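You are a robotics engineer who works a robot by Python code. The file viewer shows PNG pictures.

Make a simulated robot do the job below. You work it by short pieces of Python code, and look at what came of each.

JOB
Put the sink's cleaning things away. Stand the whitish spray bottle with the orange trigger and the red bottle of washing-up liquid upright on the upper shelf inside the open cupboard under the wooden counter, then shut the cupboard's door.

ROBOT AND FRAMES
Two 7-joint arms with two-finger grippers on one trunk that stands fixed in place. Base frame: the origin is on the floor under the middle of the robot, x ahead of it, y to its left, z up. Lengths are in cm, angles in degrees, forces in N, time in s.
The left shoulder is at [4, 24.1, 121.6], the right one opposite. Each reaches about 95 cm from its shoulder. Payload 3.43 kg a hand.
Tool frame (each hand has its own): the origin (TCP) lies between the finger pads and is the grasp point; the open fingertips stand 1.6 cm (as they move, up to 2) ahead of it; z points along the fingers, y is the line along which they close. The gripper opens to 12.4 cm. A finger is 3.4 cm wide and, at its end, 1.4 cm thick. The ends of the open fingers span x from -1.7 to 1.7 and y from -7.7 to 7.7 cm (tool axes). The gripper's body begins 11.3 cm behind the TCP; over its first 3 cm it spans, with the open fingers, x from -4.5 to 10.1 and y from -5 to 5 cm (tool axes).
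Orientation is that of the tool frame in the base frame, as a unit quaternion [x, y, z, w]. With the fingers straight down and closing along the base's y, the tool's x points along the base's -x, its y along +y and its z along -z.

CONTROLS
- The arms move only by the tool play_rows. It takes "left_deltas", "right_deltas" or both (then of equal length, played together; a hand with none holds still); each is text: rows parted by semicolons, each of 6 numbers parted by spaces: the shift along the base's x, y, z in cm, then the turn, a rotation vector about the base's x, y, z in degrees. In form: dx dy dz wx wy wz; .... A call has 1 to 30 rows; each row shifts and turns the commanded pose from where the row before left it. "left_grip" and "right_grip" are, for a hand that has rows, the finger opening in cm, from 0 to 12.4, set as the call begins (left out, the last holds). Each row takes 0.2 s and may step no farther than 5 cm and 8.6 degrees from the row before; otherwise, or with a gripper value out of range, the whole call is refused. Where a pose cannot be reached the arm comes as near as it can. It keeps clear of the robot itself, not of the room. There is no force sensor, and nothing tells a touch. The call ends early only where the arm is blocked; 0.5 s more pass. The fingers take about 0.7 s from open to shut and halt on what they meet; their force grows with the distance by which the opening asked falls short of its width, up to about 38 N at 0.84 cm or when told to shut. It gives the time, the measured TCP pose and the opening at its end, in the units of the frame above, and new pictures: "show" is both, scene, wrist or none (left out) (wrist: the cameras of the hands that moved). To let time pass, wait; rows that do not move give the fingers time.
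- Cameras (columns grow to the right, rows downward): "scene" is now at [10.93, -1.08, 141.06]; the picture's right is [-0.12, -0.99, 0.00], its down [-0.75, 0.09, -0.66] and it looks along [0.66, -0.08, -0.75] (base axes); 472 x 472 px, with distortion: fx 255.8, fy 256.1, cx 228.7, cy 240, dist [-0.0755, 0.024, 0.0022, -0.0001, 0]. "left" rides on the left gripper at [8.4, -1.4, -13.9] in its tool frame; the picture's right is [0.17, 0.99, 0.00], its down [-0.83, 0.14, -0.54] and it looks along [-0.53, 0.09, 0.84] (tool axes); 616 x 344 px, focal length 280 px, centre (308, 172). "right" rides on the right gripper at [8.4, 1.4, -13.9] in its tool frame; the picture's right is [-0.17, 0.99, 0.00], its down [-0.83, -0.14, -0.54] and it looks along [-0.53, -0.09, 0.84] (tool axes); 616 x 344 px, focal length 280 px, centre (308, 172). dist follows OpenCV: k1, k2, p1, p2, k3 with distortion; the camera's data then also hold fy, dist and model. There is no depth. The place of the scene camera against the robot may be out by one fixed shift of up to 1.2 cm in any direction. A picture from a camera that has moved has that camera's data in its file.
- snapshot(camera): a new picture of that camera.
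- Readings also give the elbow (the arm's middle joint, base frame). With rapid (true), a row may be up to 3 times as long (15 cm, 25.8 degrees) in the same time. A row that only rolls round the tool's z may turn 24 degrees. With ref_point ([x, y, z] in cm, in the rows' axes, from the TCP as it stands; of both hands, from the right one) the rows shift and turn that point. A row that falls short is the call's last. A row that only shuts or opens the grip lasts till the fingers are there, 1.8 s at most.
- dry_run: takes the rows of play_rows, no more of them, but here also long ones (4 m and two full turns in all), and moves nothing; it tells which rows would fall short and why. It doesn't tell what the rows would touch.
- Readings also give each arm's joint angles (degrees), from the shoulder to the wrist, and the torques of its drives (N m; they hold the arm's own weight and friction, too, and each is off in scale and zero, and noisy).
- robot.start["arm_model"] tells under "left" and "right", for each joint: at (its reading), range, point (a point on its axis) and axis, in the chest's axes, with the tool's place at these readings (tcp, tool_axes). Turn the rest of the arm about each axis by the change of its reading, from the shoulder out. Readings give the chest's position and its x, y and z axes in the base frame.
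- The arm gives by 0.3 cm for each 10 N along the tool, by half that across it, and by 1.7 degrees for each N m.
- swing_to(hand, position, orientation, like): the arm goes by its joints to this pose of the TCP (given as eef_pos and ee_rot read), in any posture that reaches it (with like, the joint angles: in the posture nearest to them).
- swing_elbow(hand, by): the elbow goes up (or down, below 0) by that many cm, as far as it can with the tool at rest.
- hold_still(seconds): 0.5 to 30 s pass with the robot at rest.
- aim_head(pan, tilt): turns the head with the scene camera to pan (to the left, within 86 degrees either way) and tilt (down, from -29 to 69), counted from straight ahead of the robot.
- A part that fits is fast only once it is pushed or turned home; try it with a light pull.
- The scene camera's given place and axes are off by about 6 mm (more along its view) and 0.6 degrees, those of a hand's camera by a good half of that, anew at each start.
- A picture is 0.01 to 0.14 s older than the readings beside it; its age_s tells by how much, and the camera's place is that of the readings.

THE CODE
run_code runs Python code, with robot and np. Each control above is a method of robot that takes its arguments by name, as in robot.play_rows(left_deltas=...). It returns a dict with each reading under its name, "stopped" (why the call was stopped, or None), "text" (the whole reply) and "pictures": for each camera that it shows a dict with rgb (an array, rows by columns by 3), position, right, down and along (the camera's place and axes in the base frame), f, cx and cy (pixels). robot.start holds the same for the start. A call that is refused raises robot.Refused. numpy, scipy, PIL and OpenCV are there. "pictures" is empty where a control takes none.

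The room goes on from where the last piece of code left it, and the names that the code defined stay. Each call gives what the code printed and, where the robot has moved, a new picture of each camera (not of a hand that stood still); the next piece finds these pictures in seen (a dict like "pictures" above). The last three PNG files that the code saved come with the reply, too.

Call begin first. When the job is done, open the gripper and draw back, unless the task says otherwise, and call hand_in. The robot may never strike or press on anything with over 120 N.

Request:
begin()

```text
The code runs in /workdir/runs/start0.
clock: 0.0
left_eef_pos: [41.77, 25.87, 121.86]
left_ee_rot: [-0.051, 0.999, 0.0, 0.0]
left_finger_gap: 12.4
left_joint angles: [124.0, 54.0, -90.7, 110.1, -113.1, 137.3, -165.5]
left_joint torques: [19.02, -5.02, 5.84, -3.69, -0.01, 0.05, -0.04]
left_elbow: [24.03, 51.59, 135.17]
right_eef_pos: [32.57, -9.4, 118.78]
right_ee_rot: [-0.049, 0.999, 0.0, 0.0]
right_finger_gap: 12.4
right_joint angles: [114.0, 33.7, -75.5, 123.1, -101.7, 125.7, -134.7]
right_joint torques: [16.07, -0.57, 8.79, -3.88, 0.09, 0.08, -0.03]
right_elbow: [33.24, -41.69, 135.27]
chest position: [-0.0, -0.04, 121.56]
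chest axes: [[1.0, 0.0, 0.0], [0.0, 1.0, 0.0], [0.0, 0.0, 1.0]]
head pan, tilt: [-6.9, 48.7]
at 0 s; pictures: scene, right, left
```

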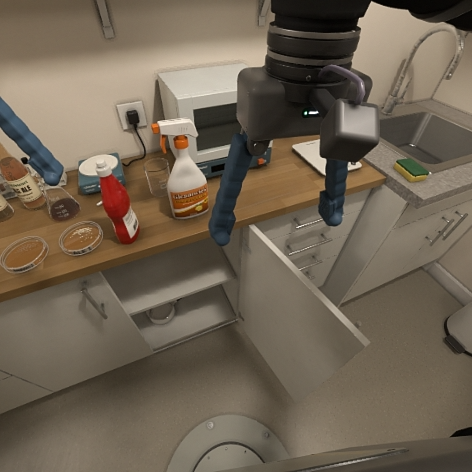

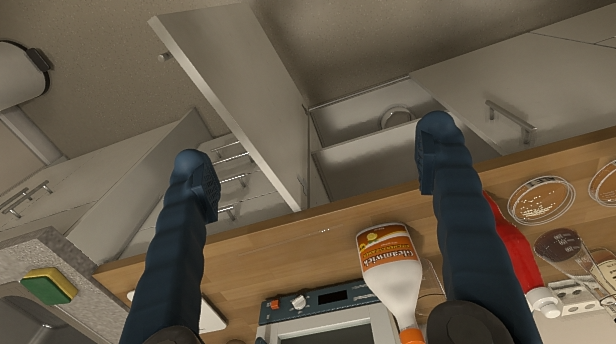

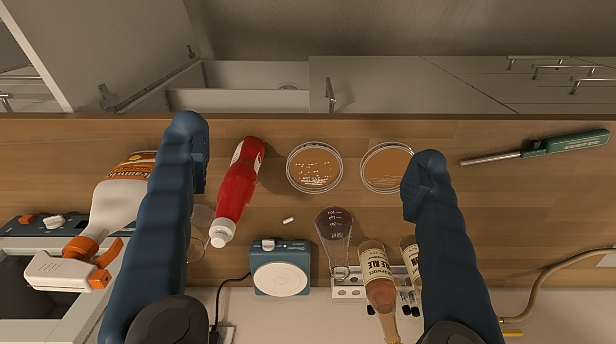

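```python
import numpy as np, cv2
from PIL import Image
print(robot.start.keys())
for k,v in robot.start['pictures'].items():
    print(k,{a:(b if a!='rgb' else b.shape) for a,b in v.items()})
print(robot.start['arm_model'])
print(robot.start['text'])
def save(p,name,s=2,crop=None):
    im=p['rgb'] if isinstance(p,dict) else p
    if crop: im=im[crop[1]:crop[3],crop[0]:crop[2]]
    Image.fromarray(im).resize((int(im.shape[1]*s),int(im.shape[0]*s)),Image.LANCZOS).save(name)
P0=robot.start['pictures']
save(P0['scene'],'s.png',2.5);save(P0['left'],'l.png',2.5);save(P0['right'],'r.png',2.5)
```

```text
dict_keys(['stopped', 'text', 'clock', 'left_eef_pos', 'left_ee_rot', 'left_finger_gap', 'left_joint angles', 'left_joint torques', 'left_elbow', 'right_eef_pos', 'right_ee_rot', 'right_finger_gap', 'right_joint angles', 'right_joint torques', 'right_elbow', 'chest position', 'chest axes', 'head pan, tilt', 'pictures', 'arm_model'])
scene {'position': array([ 10.93,  -1.08, 141.06]), 'right': array([-0.1205, -0.9927,  0.    ]), 'down': array([-0.7457,  0.0905, -0.6601]), 'along': array([ 0.6553, -0.0795, -0.7512]), 'f': 255.8, 'cx': 228.7, 'cy': 240.0, 'fy': 256.1, 'dist': array([-0.0755,  0.024 ,  0.0022, -0.0001,  0.    ]), 'model': 'radial', 'age_s': 0.029, 'rgb': (472, 472, 3)}
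right {'position': array([ 24.22,  -8.92, 132.71]), 'right': array([0.0678, 0.9977, 0.0017]), 'down': array([ 0.841 , -0.0581,  0.5379]), 'along': array([ 0.5368, -0.0351, -0.843 ]), 'f': 279.7, 'cx': 308.0, 'cy': 172.0, 'age_s': 0.037, 'rgb': (344, 616, 3)}
left {'position': array([ 33.54,  23.66, 135.78]), 'right': array([-0.2664,  0.9638, -0.002 ]), 'down': array([0.8112, 0.2253, 0.5396]), 'along': array([ 0.5206,  0.1421, -0.8419]), 'f': 279.7, 'cx': 308.0, 'cy': 172.0, 'age_s': 0.019, 'rgb': (344, 616, 3)}
{'left': {'at': [123.97, 53.96, -90.72, 110.15, -113.06, 137.27, -165.46], 'range': [[-66.0, 170.0], [-23.0, 147.0], [-147.0, 147.0], [2.0, 144.0], [-164.0, 164.0], [-164.0, 164.0], [-172.0, 172.0]], 'point': [[4.0, 16.84, 0.0], [4.0, 24.13, 0.0], [9.36, 33.01, 3.61], [23.99, 51.9, 13.42], [31.13, 44.79, 18.06], [41.72, 26.0, 24.88], [41.72, 25.99, 19.38]], 'axis': [[0.0, -1.0, 0.0], [-0.5587, 0.0, 0.8294], [-0.488, -0.8086, -0.3287], [0.5502, 0.0074, -0.835], [-0.468, 0.8309, -0.3011], [0.1302, 0.8564, 0.4997], [0.0001, 0.0006, 1.0]], 'slides': [False, False, False, False, False, False, False], 'tcp': [41.72, 25.98, 0.38], 'tool_axes': [[-0.9947, -0.1027, 0.0001], [-0.1027, 0.9947, -0.0006], [-0.0001, -0.0006, -1.0]]}, 'right': {'at': [113.98, 33.67, -75.5, 123.14, -101.72, 125.68, -134.69], 'range': [[-66.0, 170.0], [-23.0, 147.0], [-147.0, 147.0], [2.0, 144.0], [-164.0, 164.0], [-164.0, 164.0], [-172.0, 172.0]], 'point': [[4.0, -16.83, 0.0], [4.0, -24.12, 0.0], [12.35, -30.22, 3.72], [33.06, -41.92, 13.79], [34.76, -31.58, 17.45], [32.71, -9.46, 21.73], [32.71, -9.45, 16.23]], 'axis': [[0.0, -1.0, 0.0], [0.4065, 0.0, -0.9137], [0.7604, -0.5544, 0.3383], [-0.5204, -0.2084, 0.8281], [-0.0902, 0.9778, 0.1893], [-0.6736, 0.5459, -0.4983], [-0.001, 0.0021, -1.0]], 'slides':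 [False, False, False, False, False, False, False], 'tcp': [32.69, -9.41, -2.77], 'tool_axes': [[-0.9951, -0.0994, 0.0008], [-0.0994, 0.9951, 0.0022], [-0.001, 0.0021, -1.0]]}}
clock: 0.0
left_eef_pos: [41.77, 25.87, 121.86]
left_ee_rot: [-0.051, 0.999, 0.0, 0.0]
left_finger_gap: 12.4
left_joint angles: [124.0, 54.0, -90.7, 110.1, -113.1, 137.3, -165.5]
left_joint torques: [19.02, -5.02, 5.84, -3.69, -0.01, 0.05, -0.04]
left_elbow: [24.03, 51.59, 135.17]
right_eef_pos: [32.57, -9.4, 118.78]
right_ee_rot: [-0.049, 0.999, 0.0, 0.0]
right_finger_gap: 12.4
right_joint angles: [114.0, 33.7, -75.5, 123.1, -101.7, 125.7, -134.7]
right_joint torques: [16.07, -0.57, 8.79, -3.88, 0.09, 0.08, -0.03]
right_elbow: [33.24, -41.69, 135.27]
chest position: [-0.0, -0.04, 121.56]
chest axes: [[1.0, 0.0, 0.0], [0.0, 1.0, 0.0], [0.0, 0.0, 1.0]]
head pan, tilt: [-6.9, 48.7]
at 0 s; pictures: s.png, l.png, r.png
```

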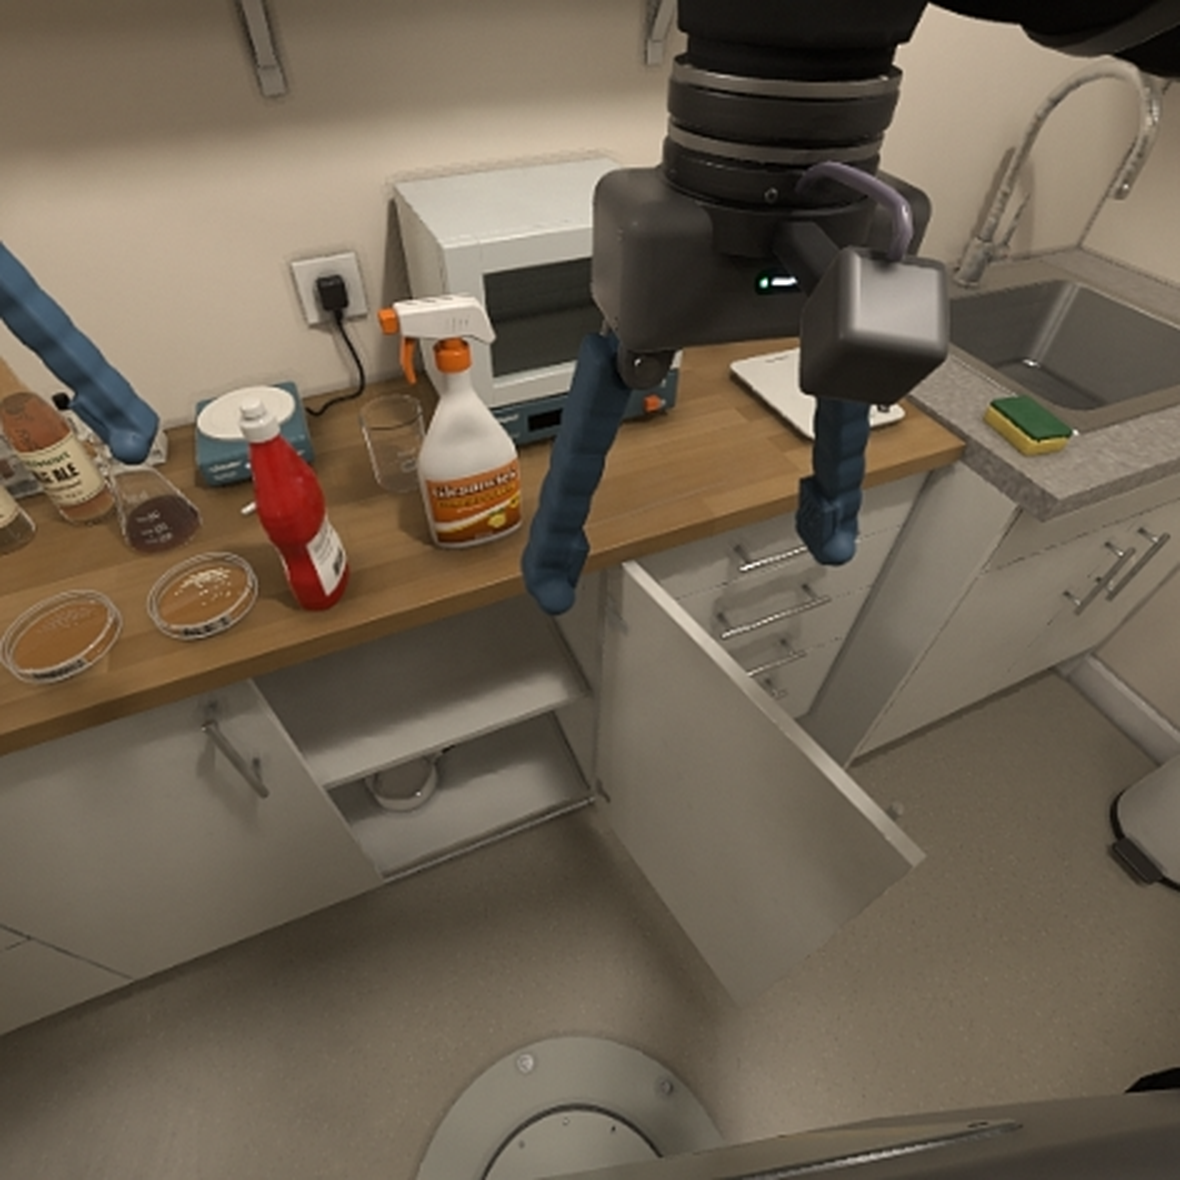

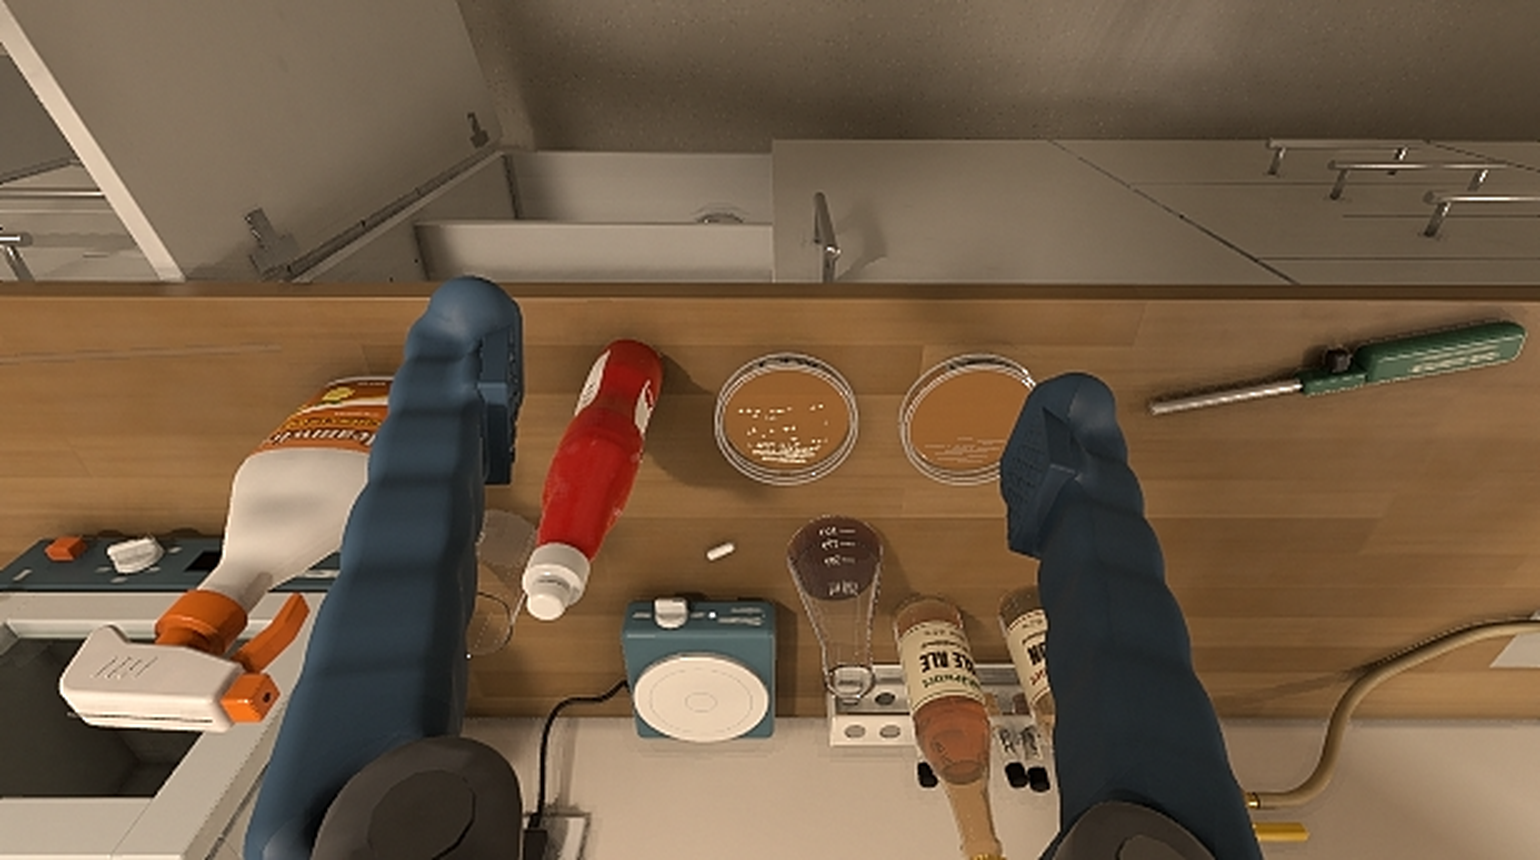

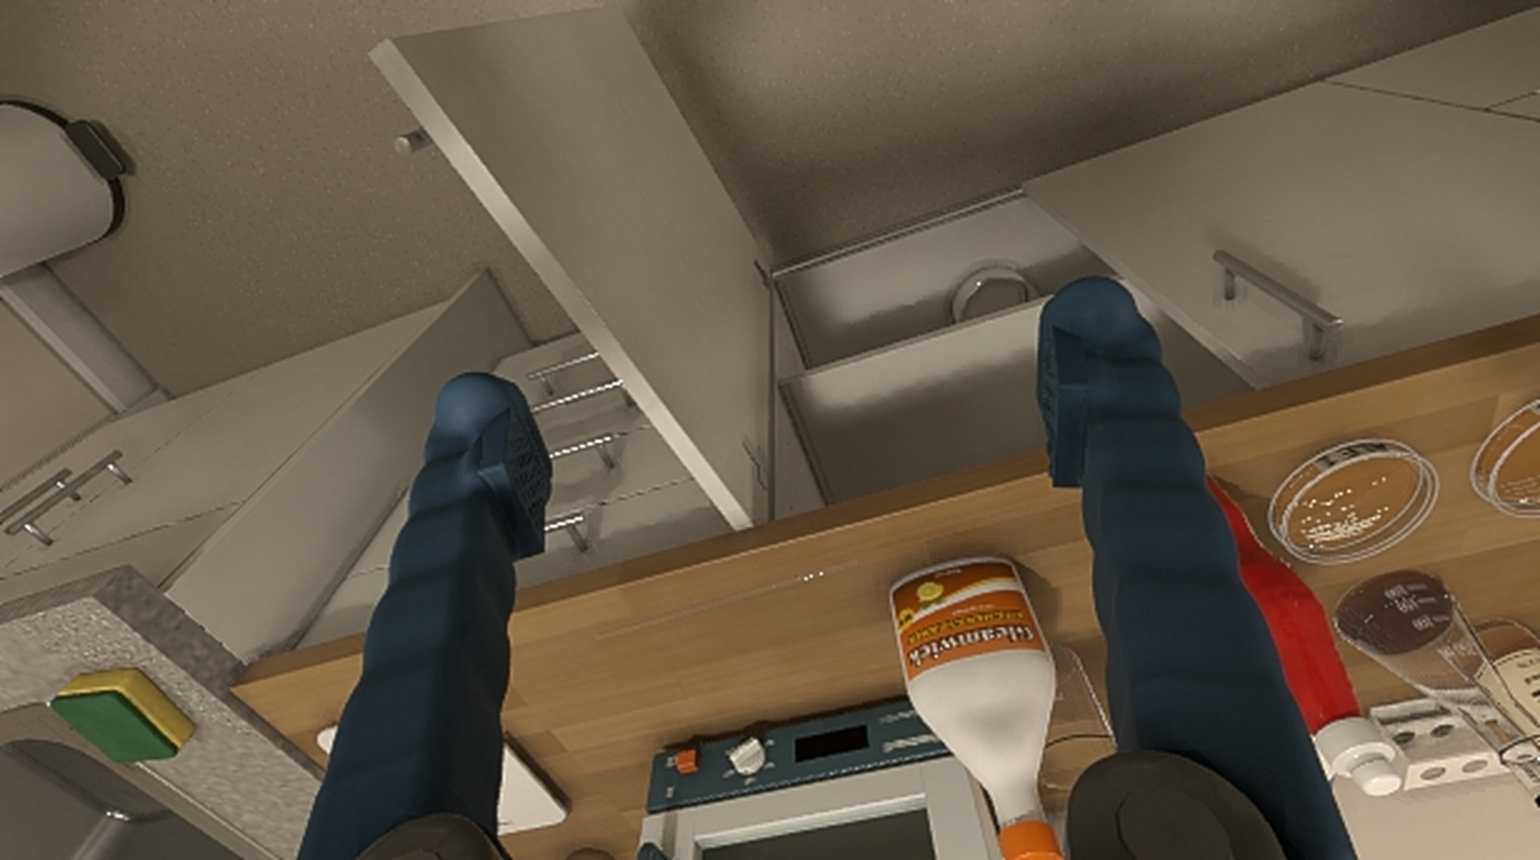

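```python
from scipy.spatial.transform import Rotation as Rot
np.set_printoptions(precision=2,suppress=True,linewidth=150)
def ray(p,u,v):
    if 'dist' in p:
        K=np.array([[p['f'],0,p['cx']],[0,p.get('fy',p['f']),p['cy']],[0,0,1]])
        x,y=cv2.undistortPoints(np.array([[[u,v]]],float),K,np.array(p['dist'],float))[0,0]
    else:
        x,y=(u-p['cx'])/p['f'],(v-p['cy'])/p['f']
    d=x*np.array(p['right'])+y*np.array(p['down'])+np.array(p['along'])
    return np.array(p['position'],float),d/np.linalg.norm(d)
def proj(p,X):
    X=np.atleast_2d(np.array(X,float))-p['position']
    c=np.stack([X@p['right'],X@p['down'],X@p['along']],1)
    K=np.array([[p['f'],0,p['cx']],[0,p.get('fy',p['f']),p['cy']],[0,0,1]])
    uv,_=cv2.projectPoints(c,np.zeros(3),np.zeros(3),K,np.array(p.get('dist',np.zeros(5)),float))
    return uv[:,0]
def tri(*obs):
    A=np.zeros((3,3));b=np.zeros(3);rs=[]
    for p,u,v in obs:
        o,d=ray(p,u,v);M=np.eye(3)-np.outer(d,d);A+=M;b+=M@o;rs.append((o,M))
    X=np.linalg.solve(A,b)
    return X,[round(float(np.linalg.norm(M@(X-o))),2) for o,M in rs]
def onz(p,u,v,z):
    o,d=ray(p,u,v);return o+d*(z-o[2])/d[2]
def onplane(p,u,v,n,c):
    o,d=ray(p,u,v);n=np.array(n);return o+d*(c-o@n)/(d@n)
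S,L,R=P0['scene'],P0['left'],P0['right']
def o(p,u,v,s=2.5): return (p,(u+.5)/s-.5,(v+.5)/s-.5)
pts={
'red top':[o(S,253,407),o(L,546,601),o(R,1383,780)],
'spray nozzle':[o(S,384,321),o(L,263,698)],
'door top free in':[o(S,915,865),o(R,387,42)],
'door top free out':[o(S,925,856),o(R,370,57)],
'door top hinge':[o(S,628,563),o(R,742,528)],
'door bottom free':[o(S,742,1008),o(R,620,5)],
'left door bottom corner':[o(S,384,882),o(L,773,141),o(R,1024,184)],
'shelf right front':[o(S,588,694),o(L,415,223),o(R,780,380)],
'bottom right front':[o(S,594,797),o(L,503,153),o(R,775,275)],
'handle left bottom':[o(S,265,795),o(L,820,195),o(R,1218,256)],
'handle left top':[o(S,208,725),o(L,833,254),o(R,1338,323)],
'petri1':[o(S,203,594),o(L,787,420),o(R,1355,502)],
'counter right corner':[o(S,965,443),o(R,232,688)],
'oven switch':[o(S,652,404),o(L,65,548),o(R,686,761)],
'left door bottom left':[o(S,133,978),o(L,1048,140),o(R,1322,81)],
}
for k,v in pts.items(): print(k,*tri(*v))
```

```text
red top [ 60.3   19.86 112.41] [0.23, 0.21, 0.05]
spray nozzle [ 66.04   8.68 116.12] [0.41, 0.41]
door top free in [ 25.35 -31.48  86.91] [0.48, 0.48]
door top free out [ 26.06 -32.97  86.44] [0.47, 0.47]
door top hinge [ 61.81 -13.75  88.4 ] [0.05, 0.05]
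door bottom free [ 24.84 -29.85  21.83] [0.67, 0.67]
left door bottom corner [53.67 29.58 17.41] [0.36, 0.31, 0.23]
shelf right front [ 67.62 -10.56  52.84] [0.1, 0.31, 0.21]
bottom right front [ 66.51 -11.65  16.84] [0.86, 0.88, 0.81]
handle left bottom [48.96 32.83 66.61] [0.31, 0.12, 0.29]
handle left top [49.02 32.94 83.19] [0.14, 0.21, 0.1]
petri1 [59.2  31.99 92.24] [0.18, 0.1, 0.1]
counter right corner [ 73.05 -59.91  93.49] [0.57, 0.57]
oven switch [ 85.77 -21.06  93.73] [0.36, 0.2, 0.17]
left door bottom left [41.64 71.82 17.87] [0.83, 0.73, 0.12]
at 0 s; pictures: none, as the robot has not moved
```

```python
for z in (91,92):
    print(z,[onz(*o(L,u,v),z) for u,v in [(5,297),(700,298),(1535,300)]],[onz(*o(R,u,v),z) for u,v in [(232,688),(700,570),(1535,341)]],[onz(*o(S,u,v),z) for u,v in [(2,733),(400,605),(965,443)]])
save(S,'s.png',7,(80,105,240,255));save(L,'l.png',5,(10,120,290,305));save(R,'r.png',5,(330,170,590,344))
```

```text
91 [array([ 64.75, -21.76,  91.  ]), array([52.21, 23.75, 91.  ]), array([37.22, 78.31, 91.  ])] [array([ 75.45, -62.16,  91.  ]), array([ 63.74, -17.29,  91.  ]), array([47.27, 39.78, 91.  ])] [array([45.01, 47.7 , 91.  ]), array([56.19, 11.53, 91.  ]), array([ 77.04, -63.94,  91.  ])]
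92 [array([ 64.05, -20.75,  92.  ]), array([51.79, 23.74, 92.  ]), array([37.14, 77.09, 92.  ])] [array([ 74.22, -60.89,  92.  ]), array([ 62.79, -17.08,  92.  ]), array([46.72, 38.62, 92.  ])] [array([44.33, 46.73, 92.  ]), array([55.29, 11.28, 92.  ]), array([ 75.72, -62.69,  92.  ])]
at 0 s; pictures: s.png, l.png, r.png
```

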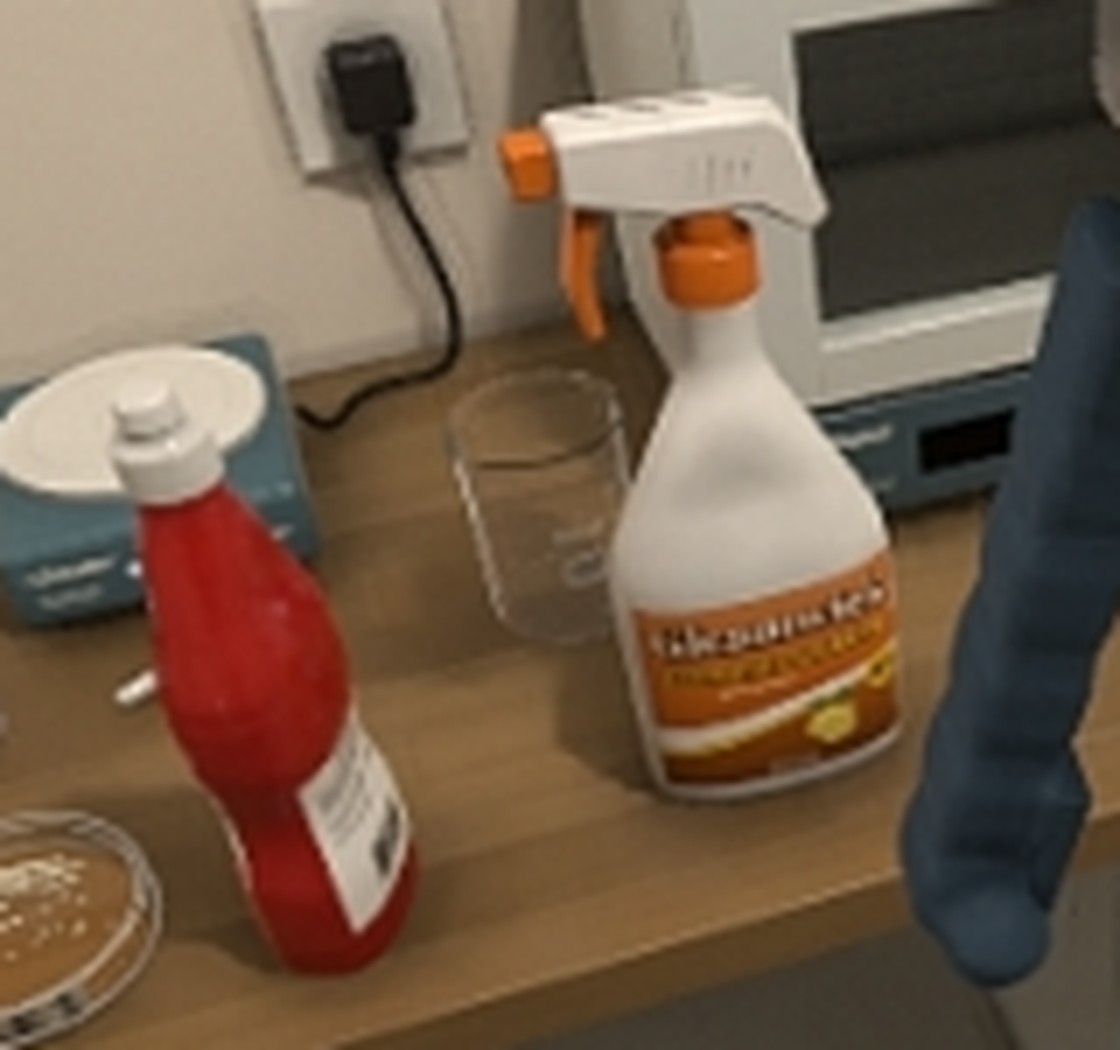

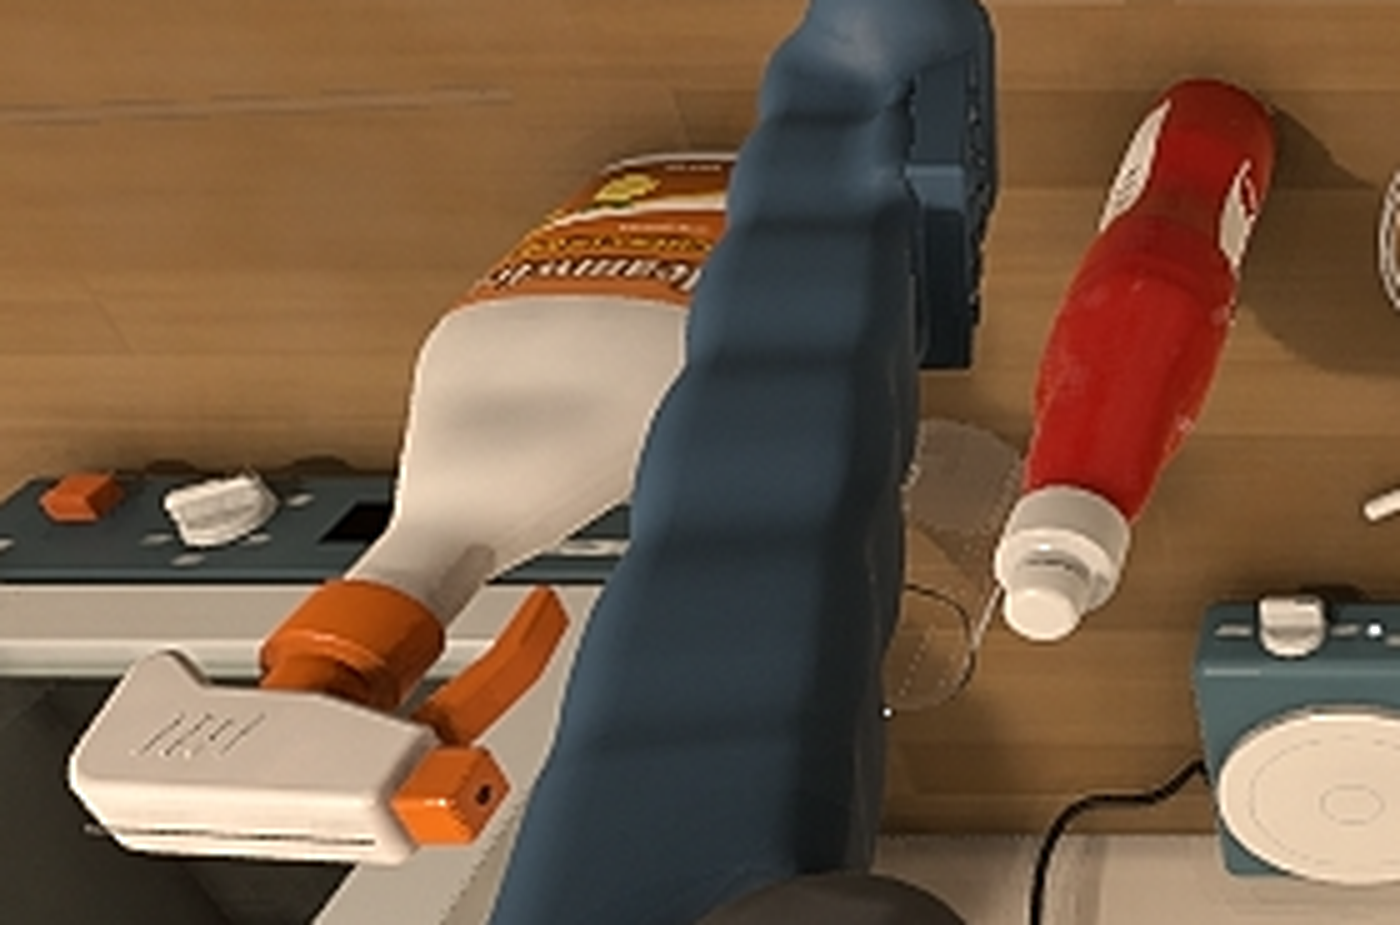

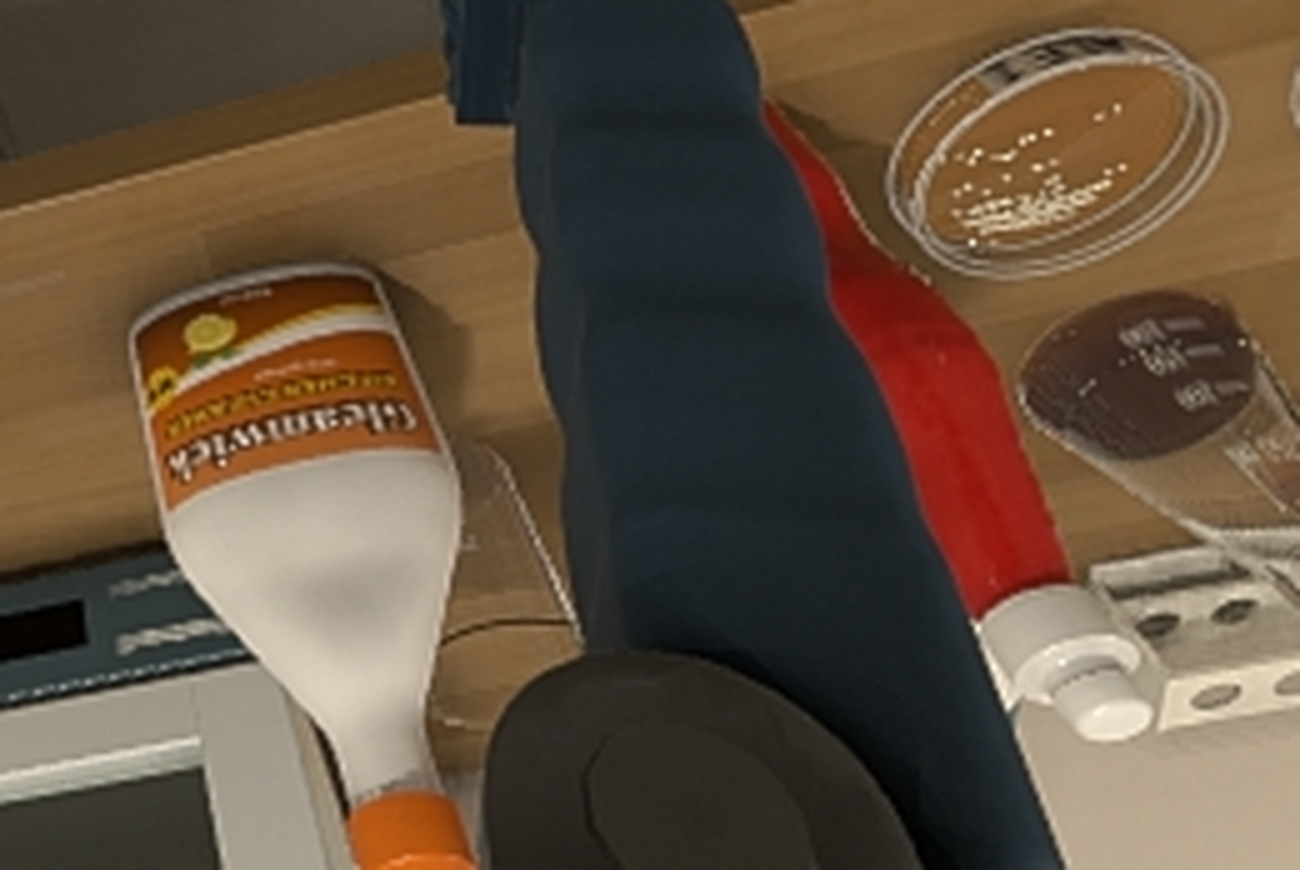

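```python
TH=np.radians(15.4)
RW=Rot.from_euler('z',TH)   # room->base
def W(a,b=None,z=None): return RW.apply(np.array(a if b is None else [a,b,z],float))
def A(X): return RW.inv().apply(np.array(X,float))
AM=robot.start['arm_model']; CH=np.array(robot.start['chest position'])
def fk(h,q):
    m=AM[h];Rm=np.eye(3);t=np.zeros(3);P=[];AX=[]
    for i in range(7):
        p=np.array(m['point'][i]);ax=np.array(m['axis'][i]);ax=ax/np.linalg.norm(ax)
        P.append(Rm@p+t+CH);AX.append(Rm@ax)
        Ri=Rot.from_rotvec(ax*np.radians(q[i]-m['at'][i])).as_matrix()
        t=t+Rm@(p-Ri@p);Rm=Rm@Ri
    return Rm@np.array(m['tcp'])+t+CH, Rm@np.array(m['tool_axes']).T, np.array(P),np.array(AX)
def ori(yaw,pitch,roll=0):
    # yaw in room frame; pitch below horizontal; roll 0 = camera underneath
    R0=Rot.from_matrix(np.array([[0,0,-1],[0,1,0],[1,0,0]]).T)
    return RW*Rot.from_euler('z',yaw,degrees=True)*Rot.from_euler('y',pitch,degrees=True)*R0*Rot.from_euler('z',roll,degrees=True)
print(ori(-15.4,90).as_quat())
from scipy.optimize import least_squares
def ik(h,pos,rot,q0,w=0.002,marg=2):
    rg=np.array(AM[h]['range']);lo=rg[:,0]+marg;hi=rg[:,1]-marg
    q0=np.clip(q0,lo+.01,hi-.01)
    def f(q):
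        p,M,_,_=fk(h,q)
        return np.r_[p-pos,30*(Rot.from_matrix(M)*rot.inv()).as_rotvec(),w*(q-q0)]
    r=least_squares(f,q0,bounds=(lo,hi),max_nfev=60)
    return r.x,np.linalg.norm(r.fun[:6])
for k,v in pts.items(): print(k,A(tri(*v)[0]))
print(A([4,24.1,121.6]),A([4,-24.1,121.6]))
r1=robot.aim_head(pan=-45,tilt=45);save(r1['pictures']['scene'],'a.png',2)
r2=robot.aim_head(pan=55,tilt=45);save(r2['pictures']['scene'],'b.png',2)
r3=robot.aim_head(pan=10,tilt=10);save(r3['pictures']['scene'],'c.png',2)
r4=robot.aim_head(pan=10,tilt=50)
```

```text
[0. 1. 0. 0.]
red top [ 63.41   3.13 112.41]
spray nozzle [ 65.97  -9.17 116.12]
door top free in [ 16.08 -37.08  86.91]
door top free out [ 16.37 -38.71  86.44]
door top hinge [ 55.94 -29.67  88.4 ]
door bottom free [ 16.02 -35.38  21.83]
left door bottom corner [59.6  14.27 17.41]
shelf right front [ 62.39 -28.14  52.84]
bottom right front [ 61.03 -28.9   16.84]
handle left bottom [55.92 18.65 66.61]
handle left top [56.01 18.74 83.19]
petri1 [65.57 15.12 92.24]
counter right corner [ 54.52 -77.16  93.49]
oven switch [ 77.1  -43.08  93.73]
left door bottom left [59.22 58.18 17.87]
[ 10.26  22.17 121.6 ] [ -2.54 -24.3  121.6 ]
at 7 s; pictures: scene, a.png, b.png, c.png
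```

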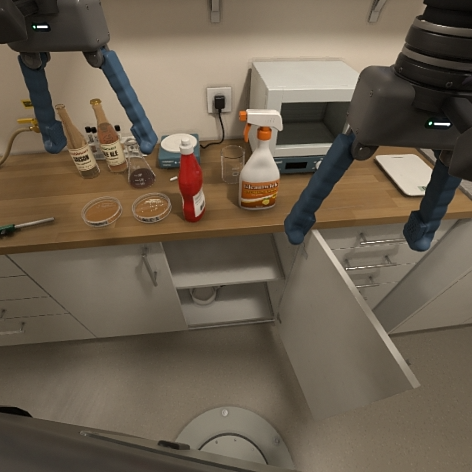

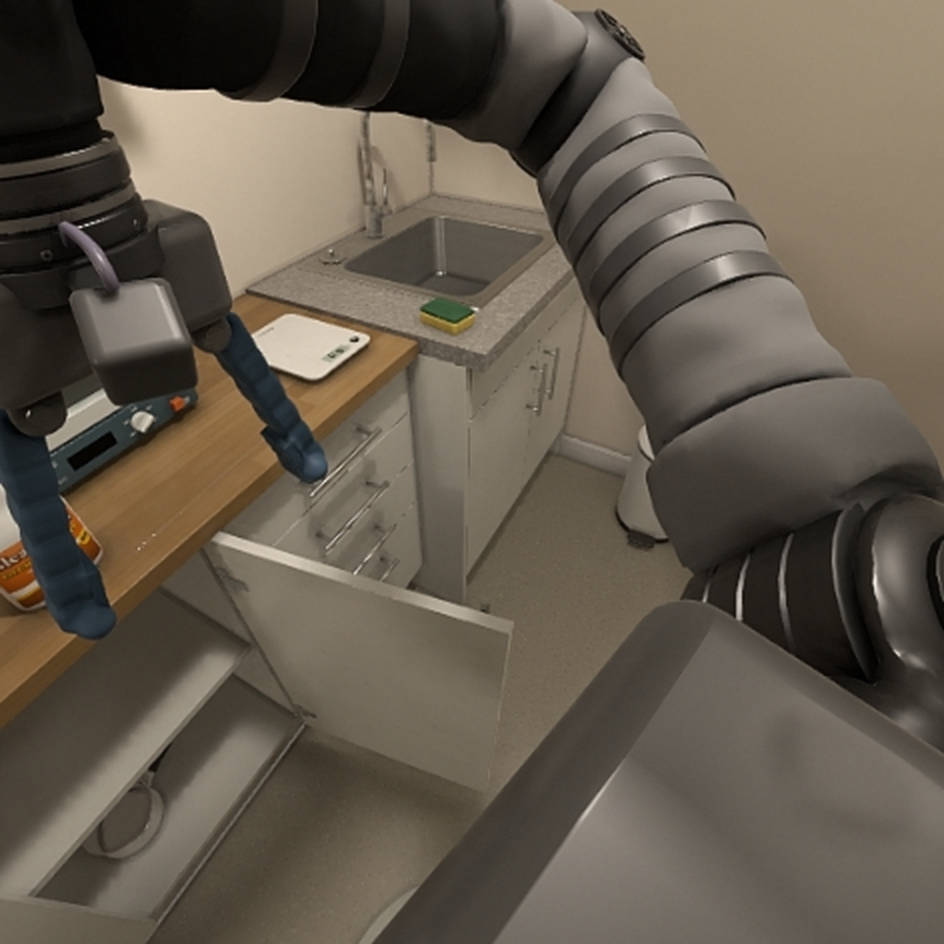

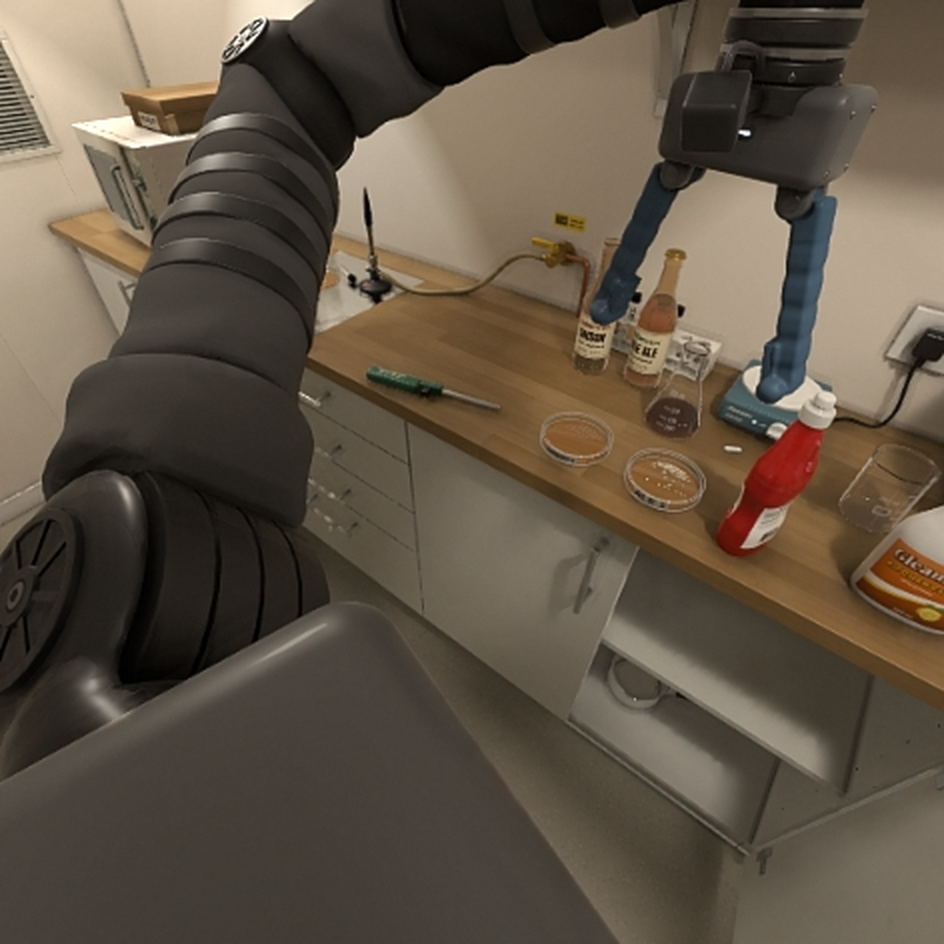

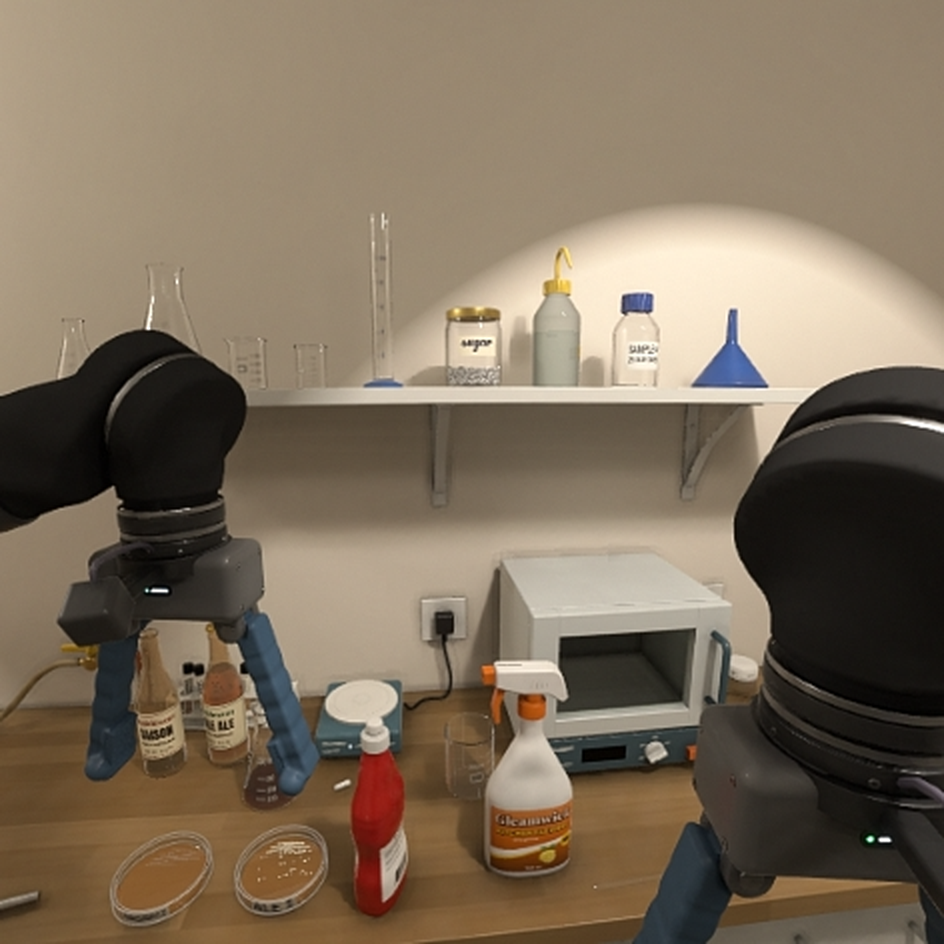

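```python
ST=dict(r4)
def upd(r):
    global ST
    ST=r
    if r.get('stopped'): print('STOPPED',r['stopped'])
    return r
def pose(h): return np.array(ST[h+'_eef_pos']),Rot.from_quat(ST[h+'_ee_rot'])
def ypr(rot):
    R0=Rot.from_matrix(np.array([[0,0,-1],[0,1,0],[1,0,0]]).T)
    e=(RW.inv()*rot*R0.inv()).as_euler('ZYX',degrees=True);return e
def status(h):
    p,r=pose(h)
    print(h,'room',A(p),'ypr',ypr(r),'gap',ST[h+'_finger_gap'],'q',ST[h+'_joint angles'],'elbow',A(ST[h+'_elbow']),'tq',ST[h+'_joint torques'])
def mkrows(p0,r0,p1,r1,step=3,ang=6,ease=True):
    d=p1-p0;w=(r1*r0.inv()).as_rotvec(degrees=True)
    n=max(1,int(np.ceil(max(np.linalg.norm(d)/step,np.linalg.norm(w)/ang))))
    wt=np.ones(n)
    if ease and n>=2: wt=np.r_[0.33,0.67,np.ones(n-2),0.67,0.33]
    wt/=wt.sum()
    return [np.r_[d*k,w*k] for k in wt]
def txt(rows): return '; '.join(' '.join('%.4f'%x for x in r) for r in rows)
def path(h,wps,**k):
    p,r=pose(h);rows=[]
    for a,rr in wps:
        rr=r if rr is None else rr
        rows+=mkrows(p,r,W(a),rr,**k);p,r=W(a),rr
    return rows
def dry(h,wps):
    p,r=pose(h);rows=[]
    for a,rr in wps:
        rr=r if rr is None else rr
        d=W(a)-p;w=(rr*r.inv()).as_rotvec(degrees=True)
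        rows.append(np.r_[d,w]);p,r=W(a),rr
    x=robot.dry_run(**{h+'_deltas':txt(rows)});print(x['text']);return x
def go(h,wps,grip=None,show=None,**k):
    rows=path(h,wps,**k)
    for i in range(0,len(rows),30):
        kw={h+'_deltas':txt(rows[i:i+30])}
        if grip is not None: kw[h+'_grip']=grip
        if show and i+30>=len(rows): kw['show']=show
        r=upd(robot.play_rows(**kw))
        if r['stopped']: break
    status(h);return r
def grip(h,g,n=1):
    r=upd(robot.play_rows(**{h+'_deltas':'; '.join(['0 0 0 0 0 0']*n),h+'_grip':g}));status(h);return r
def snap(c):
    r=robot.snapshot(camera=c);return r['pictures'][c]
status('left');status('right')
def sim(h,wps,q=None):
    q=np.array(ST[h+'_joint angles']) if q is None else q
    p,M,_,_=fk(h,q);r=Rot.from_matrix(M)
    for a,rr in wps:
        for row in mkrows(p,r,W(a),rr,ease=False):
            p=p+row[:3];r=Rot.from_rotvec(row[3:],degrees=True)*r
            q,e=ik(h,p,r,q)
        _,_,P,_=fk(h,q)
        print(a,'err %.2f'%e,q.round(0),'elb',A(P[3]).round(0),'wr',A(P[5]).round(0))
    return q
wp=[((48,8,118),ori(0,55)),((50,3,104),ori(0,25)),((63,3,103),ori(0,25)),((48,3,108),ori(0,25)),((46,3,70),ori(0,25)),((71,3,66),ori(0,25)),((71,-12,66),ori(-10,25))]
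sim('left',wp)
dry('left',wp);
```

```text
code5:49: UserWarning: Gimbal lock detected. Setting third angle to zero since it is not possible to uniquely determine all angles.
  status('left');status('right')
left room [ 47.14  13.85 121.86] ypr [-9.56 90.    0.  ] gap 12.4 q [124.0, 54.0, -90.7, 110.1, -113.1, 137.3, -165.5] elbow [ 36.87  43.36 135.17] tq [18.75, -4.85, 5.75, -3.7, 0.03, 0.09, -0.02]
right room [ 28.9  -17.71 118.78] ypr [-9.78 90.    0.  ] gap 12.4 q [114.0, 33.7, -75.5, 123.1, -101.7, 125.7, -134.7] elbow [ 20.98 -49.02 135.27] tq [16.27, -0.55, 8.87, -4.02, 0.08, 0.02, 0.0]
(48, 8, 118) err 0.00 [ 119.   49.  -86.  136. -138.  126. -125.] elb [ 39.  41. 134.] wr [ 34.   8. 138.]
(50, 3, 104) err 1.64 [ 134.   -2. -145.  142. -162.  101.  -46.] elb [ 36.  12. 145.] wr [ 29.   1. 114.]
(63, 3, 103) err 3.05 [ 128.   16. -145.  124. -162.   87.  -66.] elb [ 41.  22. 142.] wr [ 42.   1. 116.]
(48, 3, 108) err 3.29 [ 132.    8. -133.  142. -162.  113.  -65.] elb [ 39.  17. 144.] wr [ 28.  -1. 118.]
(46, 3, 70) err 13.83 [  86.   -9. -145.  104. -162.  106.  -56.] elb [ 43.   6. 117.] wr [29. -9. 90.]
(71, 3, 66) err 8.64 [  68.    1. -145.   46. -162.   59.  -66.] elb [ 42.  12. 105.] wr [55. -3. 79.]
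(71, -12, 66) err 4.39 [  49.  -17. -145.    4. -162.   37.  -69.] elb [31.  4. 97.] wr [ 52. -12.  77.]
left hand would fall short: row 2, 3, 4, 5, 6, 7 (row 2: joint 4 at its end (1 is at the shoulder); short by 9.9 cm and 20.0 degrees; another posture of the arm reaches the last pose)
at 7 s; pictures: scene
```

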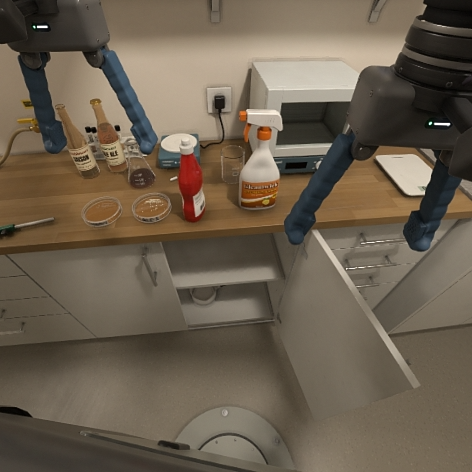

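```python
import warnings;warnings.filterwarnings('ignore')
def rodr(ax,t):
    K=np.array([[0,-ax[2],ax[1]],[ax[2],0,-ax[0]],[-ax[1],ax[0],0]]);return np.eye(3)+np.sin(t)*K+(1-np.cos(t))*K@K
MD={h:(np.array(AM[h]['point']),np.array([np.array(a)/np.linalg.norm(a) for a in AM[h]['axis']]),np.array(AM[h]['at']),np.array(AM[h]['tcp']),Rot.from_matrix(np.array(AM[h]['tool_axes']).T).as_matrix(),np.array(AM[h]['range'])) for h in AM}
def fk(h,q):
    pt,ax,at,tcp,TA,_=MD[h];Rm=np.eye(3);t=np.zeros(3);P=np.zeros((7,3));AX=np.zeros((7,3))
    for i in range(7):
        P[i]=Rm@pt[i]+t+CH;AX[i]=Rm@ax[i]
        Ri=rodr(ax[i],np.radians(q[i]-at[i]))
        t=t+Rm@(pt[i]-Ri@pt[i]);Rm=Rm@Ri
    return Rm@tcp+t+CH,Rm@TA,P,AX
def ik(h,pos,rot,q0,it=40,marg=2):
    rg=MD[h][5];lo=rg[:,0]+marg;hi=rg[:,1]-marg;q=np.clip(np.array(q0,float),lo,hi);Rt=rot.as_matrix()
    for _ in range(it):
        p,M,P,AX=fk(h,q)
        e=np.r_[pos-p,30*cv2.Rodrigues(Rt@M.T)[0][:,0]]
        if np.linalg.norm(e)<0.02:break
        J=np.vstack([np.cross(AX,p-P).T,30*AX.T])
        free=np.ones(7,bool)
        for k in range(3):
            Jf=J*free;dq=np.degrees(Jf.T@np.linalg.solve(Jf@Jf.T+1.0*np.eye(6),e))
            bad=((q<=lo+1e-6)&(dq<0))|((q>=hi-1e-6)&(dq>0))
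            if not bad.any():break
            free&=~bad
        dq*=min(1,25/max(1e-9,abs(dq).max()));q=np.clip(q+dq,lo,hi)
    return q,np.linalg.norm(e)
rng=np.random.default_rng(0)
def sols(h,a,rot,n=40):
    rg=MD[h][5];out=[]
    for i in range(n):
        q,e=ik(h,W(a),rot,rng.uniform(rg[:,0],rg[:,1]))
        if e<0.1: out.append(q)
    return out
def mar(h,q): rg=MD[h][5];return min((q-rg[:,0]).min(),(rg[:,1]-q).min())
for roll in (0,180):
  for a,y in [((63,3,103),0),((48,3,104),0),((46,3,80),0),((71,3,66),0),((70,-10,66),-10)]:
    ss=sols('left',a,ori(y,25,roll));print('roll',roll,a,len(ss))
    for sg in (1,-1):
        s2=sorted([q for q in ss if q[5]*sg>0],key=lambda q:-mar('left',q))[:3]
        for q in s2: print('    ',q.round(0),'m %.0f'%mar('left',q),'elb',A(fk('left',q)[2][3]).round(0))
```

```text
roll 0 (63, 3, 103) 10
     [  33.   25.  -40.  127.  125.  122. -170.] m 2 elb [34. 30. 94.]
     [ 20.   1. -20. 127. 120. 107. 170.] m 2 elb [25. 18. 88.]
     [  49.   36.  -58.  127.   42. -125.  115.] m 17 elb [ 39.  34. 102.]
     [  43.   33.  -52.  127.   38. -125.  108.] m 17 elb [37. 33. 99.]
     [  23.   10.  -26.  127.   15. -113.   70.] m 17 elb [28. 22. 89.]
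roll 0 (48, 3, 104) 0
roll 0 (46, 3, 80) 19
     [ -18.   10.  -35.  123.  104.   74. -141.] m 21 elb [ 3. 29. 86.]
     [  21.   34.  -80.  123.  100.  121. -130.] m 21 elb [27. 36. 92.]
     [  18.   33.  -76.  123.  100.  118. -131.] m 21 elb [25. 36. 91.]
     [   4.   29.  -60.  123.  -14. -104.  111.] m 21 elb [18. 36. 88.]
     [ -6.  23. -49. 123. -23. -92.  98.] m 21 elb [12. 34. 87.]
     [-24.   0. -27. 123. -40. -61.  67.] m 21 elb [-2. 24. 87.]
roll 0 (71, 3, 66) 13
     [ 45.  23. -94.  65. 139.  70. -82.] m 25 elb [37. 27. 97.]
     [  55.   21. -114.   65.  147.   74.  -72.] m 17 elb [ 40.  25. 100.]
     [  59.   19. -122.   65.  152.   75.  -67.] m 12 elb [ 41.  23. 102.]
     [ 27.  19. -57.  65. -24. -58. 112.] m 42 elb [30. 26. 91.]
     [ 16.   7. -27.  65. -42. -43.  90.] m 30 elb [23. 21. 87.]
     [ 13.   0. -15.  65. -49. -35.  80.] m 23 elb [21. 18. 87.]
roll 0 (70, -10, 66) 12
     [ 38.   9. -76.  53. 130.  56. -91.] m 32 elb [33. 19. 93.]
     [  29.    5.  -53.   53.  121.   47. -100.] m 28 elb [29. 18. 90.]
     [  28.    4.  -51.   53.  119.   46. -101.] m 27 elb [29. 17. 90.]
     [ 32.   7. -62.  53. -29. -51. 110.] m 30 elb [31. 18. 91.]
     [ 18. -16.  -2.  53. -71. -21.  73.] m 7 elb [21.  9. 89.]
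     [  65.   -1. -144.   53.   24.  -66.  161.] m 3 elb [ 41.  11. 104.]
roll 180 (63, 3, 103) 13
     [ 50.  37. -60. 127. 135. 125.  28.] m 17 elb [ 39.  35. 103.]
     [ 77.  43. -90. 127. 150. 122.  54.] m 14 elb [ 44.  36. 115.]
     [ 15. -20.  -7. 127. 120.  91. -24.] m 3 elb [18.  6. 89.]
     [  84.   42.  -99.  127.   56. -120.  -38.] m 17 elb [ 44.  36. 118.]
     [  90.   41. -105.  127.   57. -118.  -35.] m 17 elb [ 45.  35. 121.]
     [  45.   34.  -54.  127.   40. -125.  -69.] m 17 elb [ 38.  34. 101.]
roll 180 (48, 3, 104) 0
roll 180 (46, 3, 80) 13
     [  45.   33. -107.  123.  102.  140.   56.] m 21 elb [36. 33. 98.]
     [  57.   29. -119.  123.  105.  148.   61.] m 16 elb [ 40.  30. 102.]
     [  60.   27. -123.  123.  106.  151.   64.] m 13 elb [ 42.  28. 103.]
     [  37.   34.  -98.  123.   20. -134.  -27.] m 21 elb [33. 35. 96.]
     [  37.   34.  -97.  123.   20. -134.  -27.] m 21 elb [33. 35. 96.]
     [   1.   27.  -58.  123.  -17. -101.  -72.] m 21 elb [16. 35. 88.]
roll 180 (71, 3, 66) 12
     [ 27.  19. -58.  65. 125.  58.  82.] m 39 elb [30. 26. 91.]
     [  49.   23. -102.   65.  142.   72.  102.] m 22 elb [38. 26. 98.]
     [  53.   22. -109.   65.  145.   73.  105.] m 19 elb [39. 25. 99.]
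     [ 41.  23. -86.  65.  -7. -68. -48.] m 46 elb [36. 27. 95.]
     [  49.   23. -102.   65.    2.  -72.  -38.] m 45 elb [38. 26. 98.]
     [ 31.  21. -67.  65. -19. -62. -61.] m 44 elb [32. 27. 92.]
roll 180 (70, -10, 66) 15
     [ 38.   9. -75.  53. 130.  56.  89.] m 32 elb [33. 19. 93.]
     [ 38.   9. -75.  53. 130.  56.  89.] m 32 elb [33. 19. 93.]
     [ 36.   8. -70.  53. 128.  54.  87.] m 31 elb [32. 19. 92.]
     [ 44.  10. -89.  53. -11. -60. -53.] m 33 elb [36. 18. 95.]
     [ 47.  10. -96.  53.  -7. -61. -49.] m 33 elb [37. 18. 96.]
     [ 32.   7. -61.  53. -30. -51. -71.] m 30 elb [31. 18. 91.]
at 7 s; pictures: none, as the robot has not moved
```

```python
r=upd(robot.aim_head(pan=35,tilt=25));ims=[];imw=[]
for g in (12.4,9.5,5,0):
    r=upd(robot.play_rows(left_deltas='0 0 0 0 0 0',left_grip=g,show='both'))
    print(r['left_finger_gap'],r['left_eef_pos'])
    p=r['pictures']['scene'];c=proj(p,r['left_eef_pos'])[0].astype(int)
    ims.append(p['rgb'][c[1]-110:c[1]+30,c[0]-80:c[0]+80]);imw.append(r['pictures']['left']['rgb'])
    if g==0: L1=r['pictures']['left']
save(np.vstack([np.hstack(ims[:2]),np.hstack(ims[2:])]),'a.png',4)
save(np.vstack([np.hstack(imw[:2]),np.hstack(imw[2:])]),'b.png',1.3)
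save(L1,'c.png',2.5)
```

```text
12.4 [41.77, 25.87, 121.86]
9.48 [41.77, 25.87, 121.86]
4.95 [41.77, 25.87, 121.86]
0.0 [41.77, 25.87, 121.86]
at 11 s; pictures: scene, left, a.png, b.png, c.png
```

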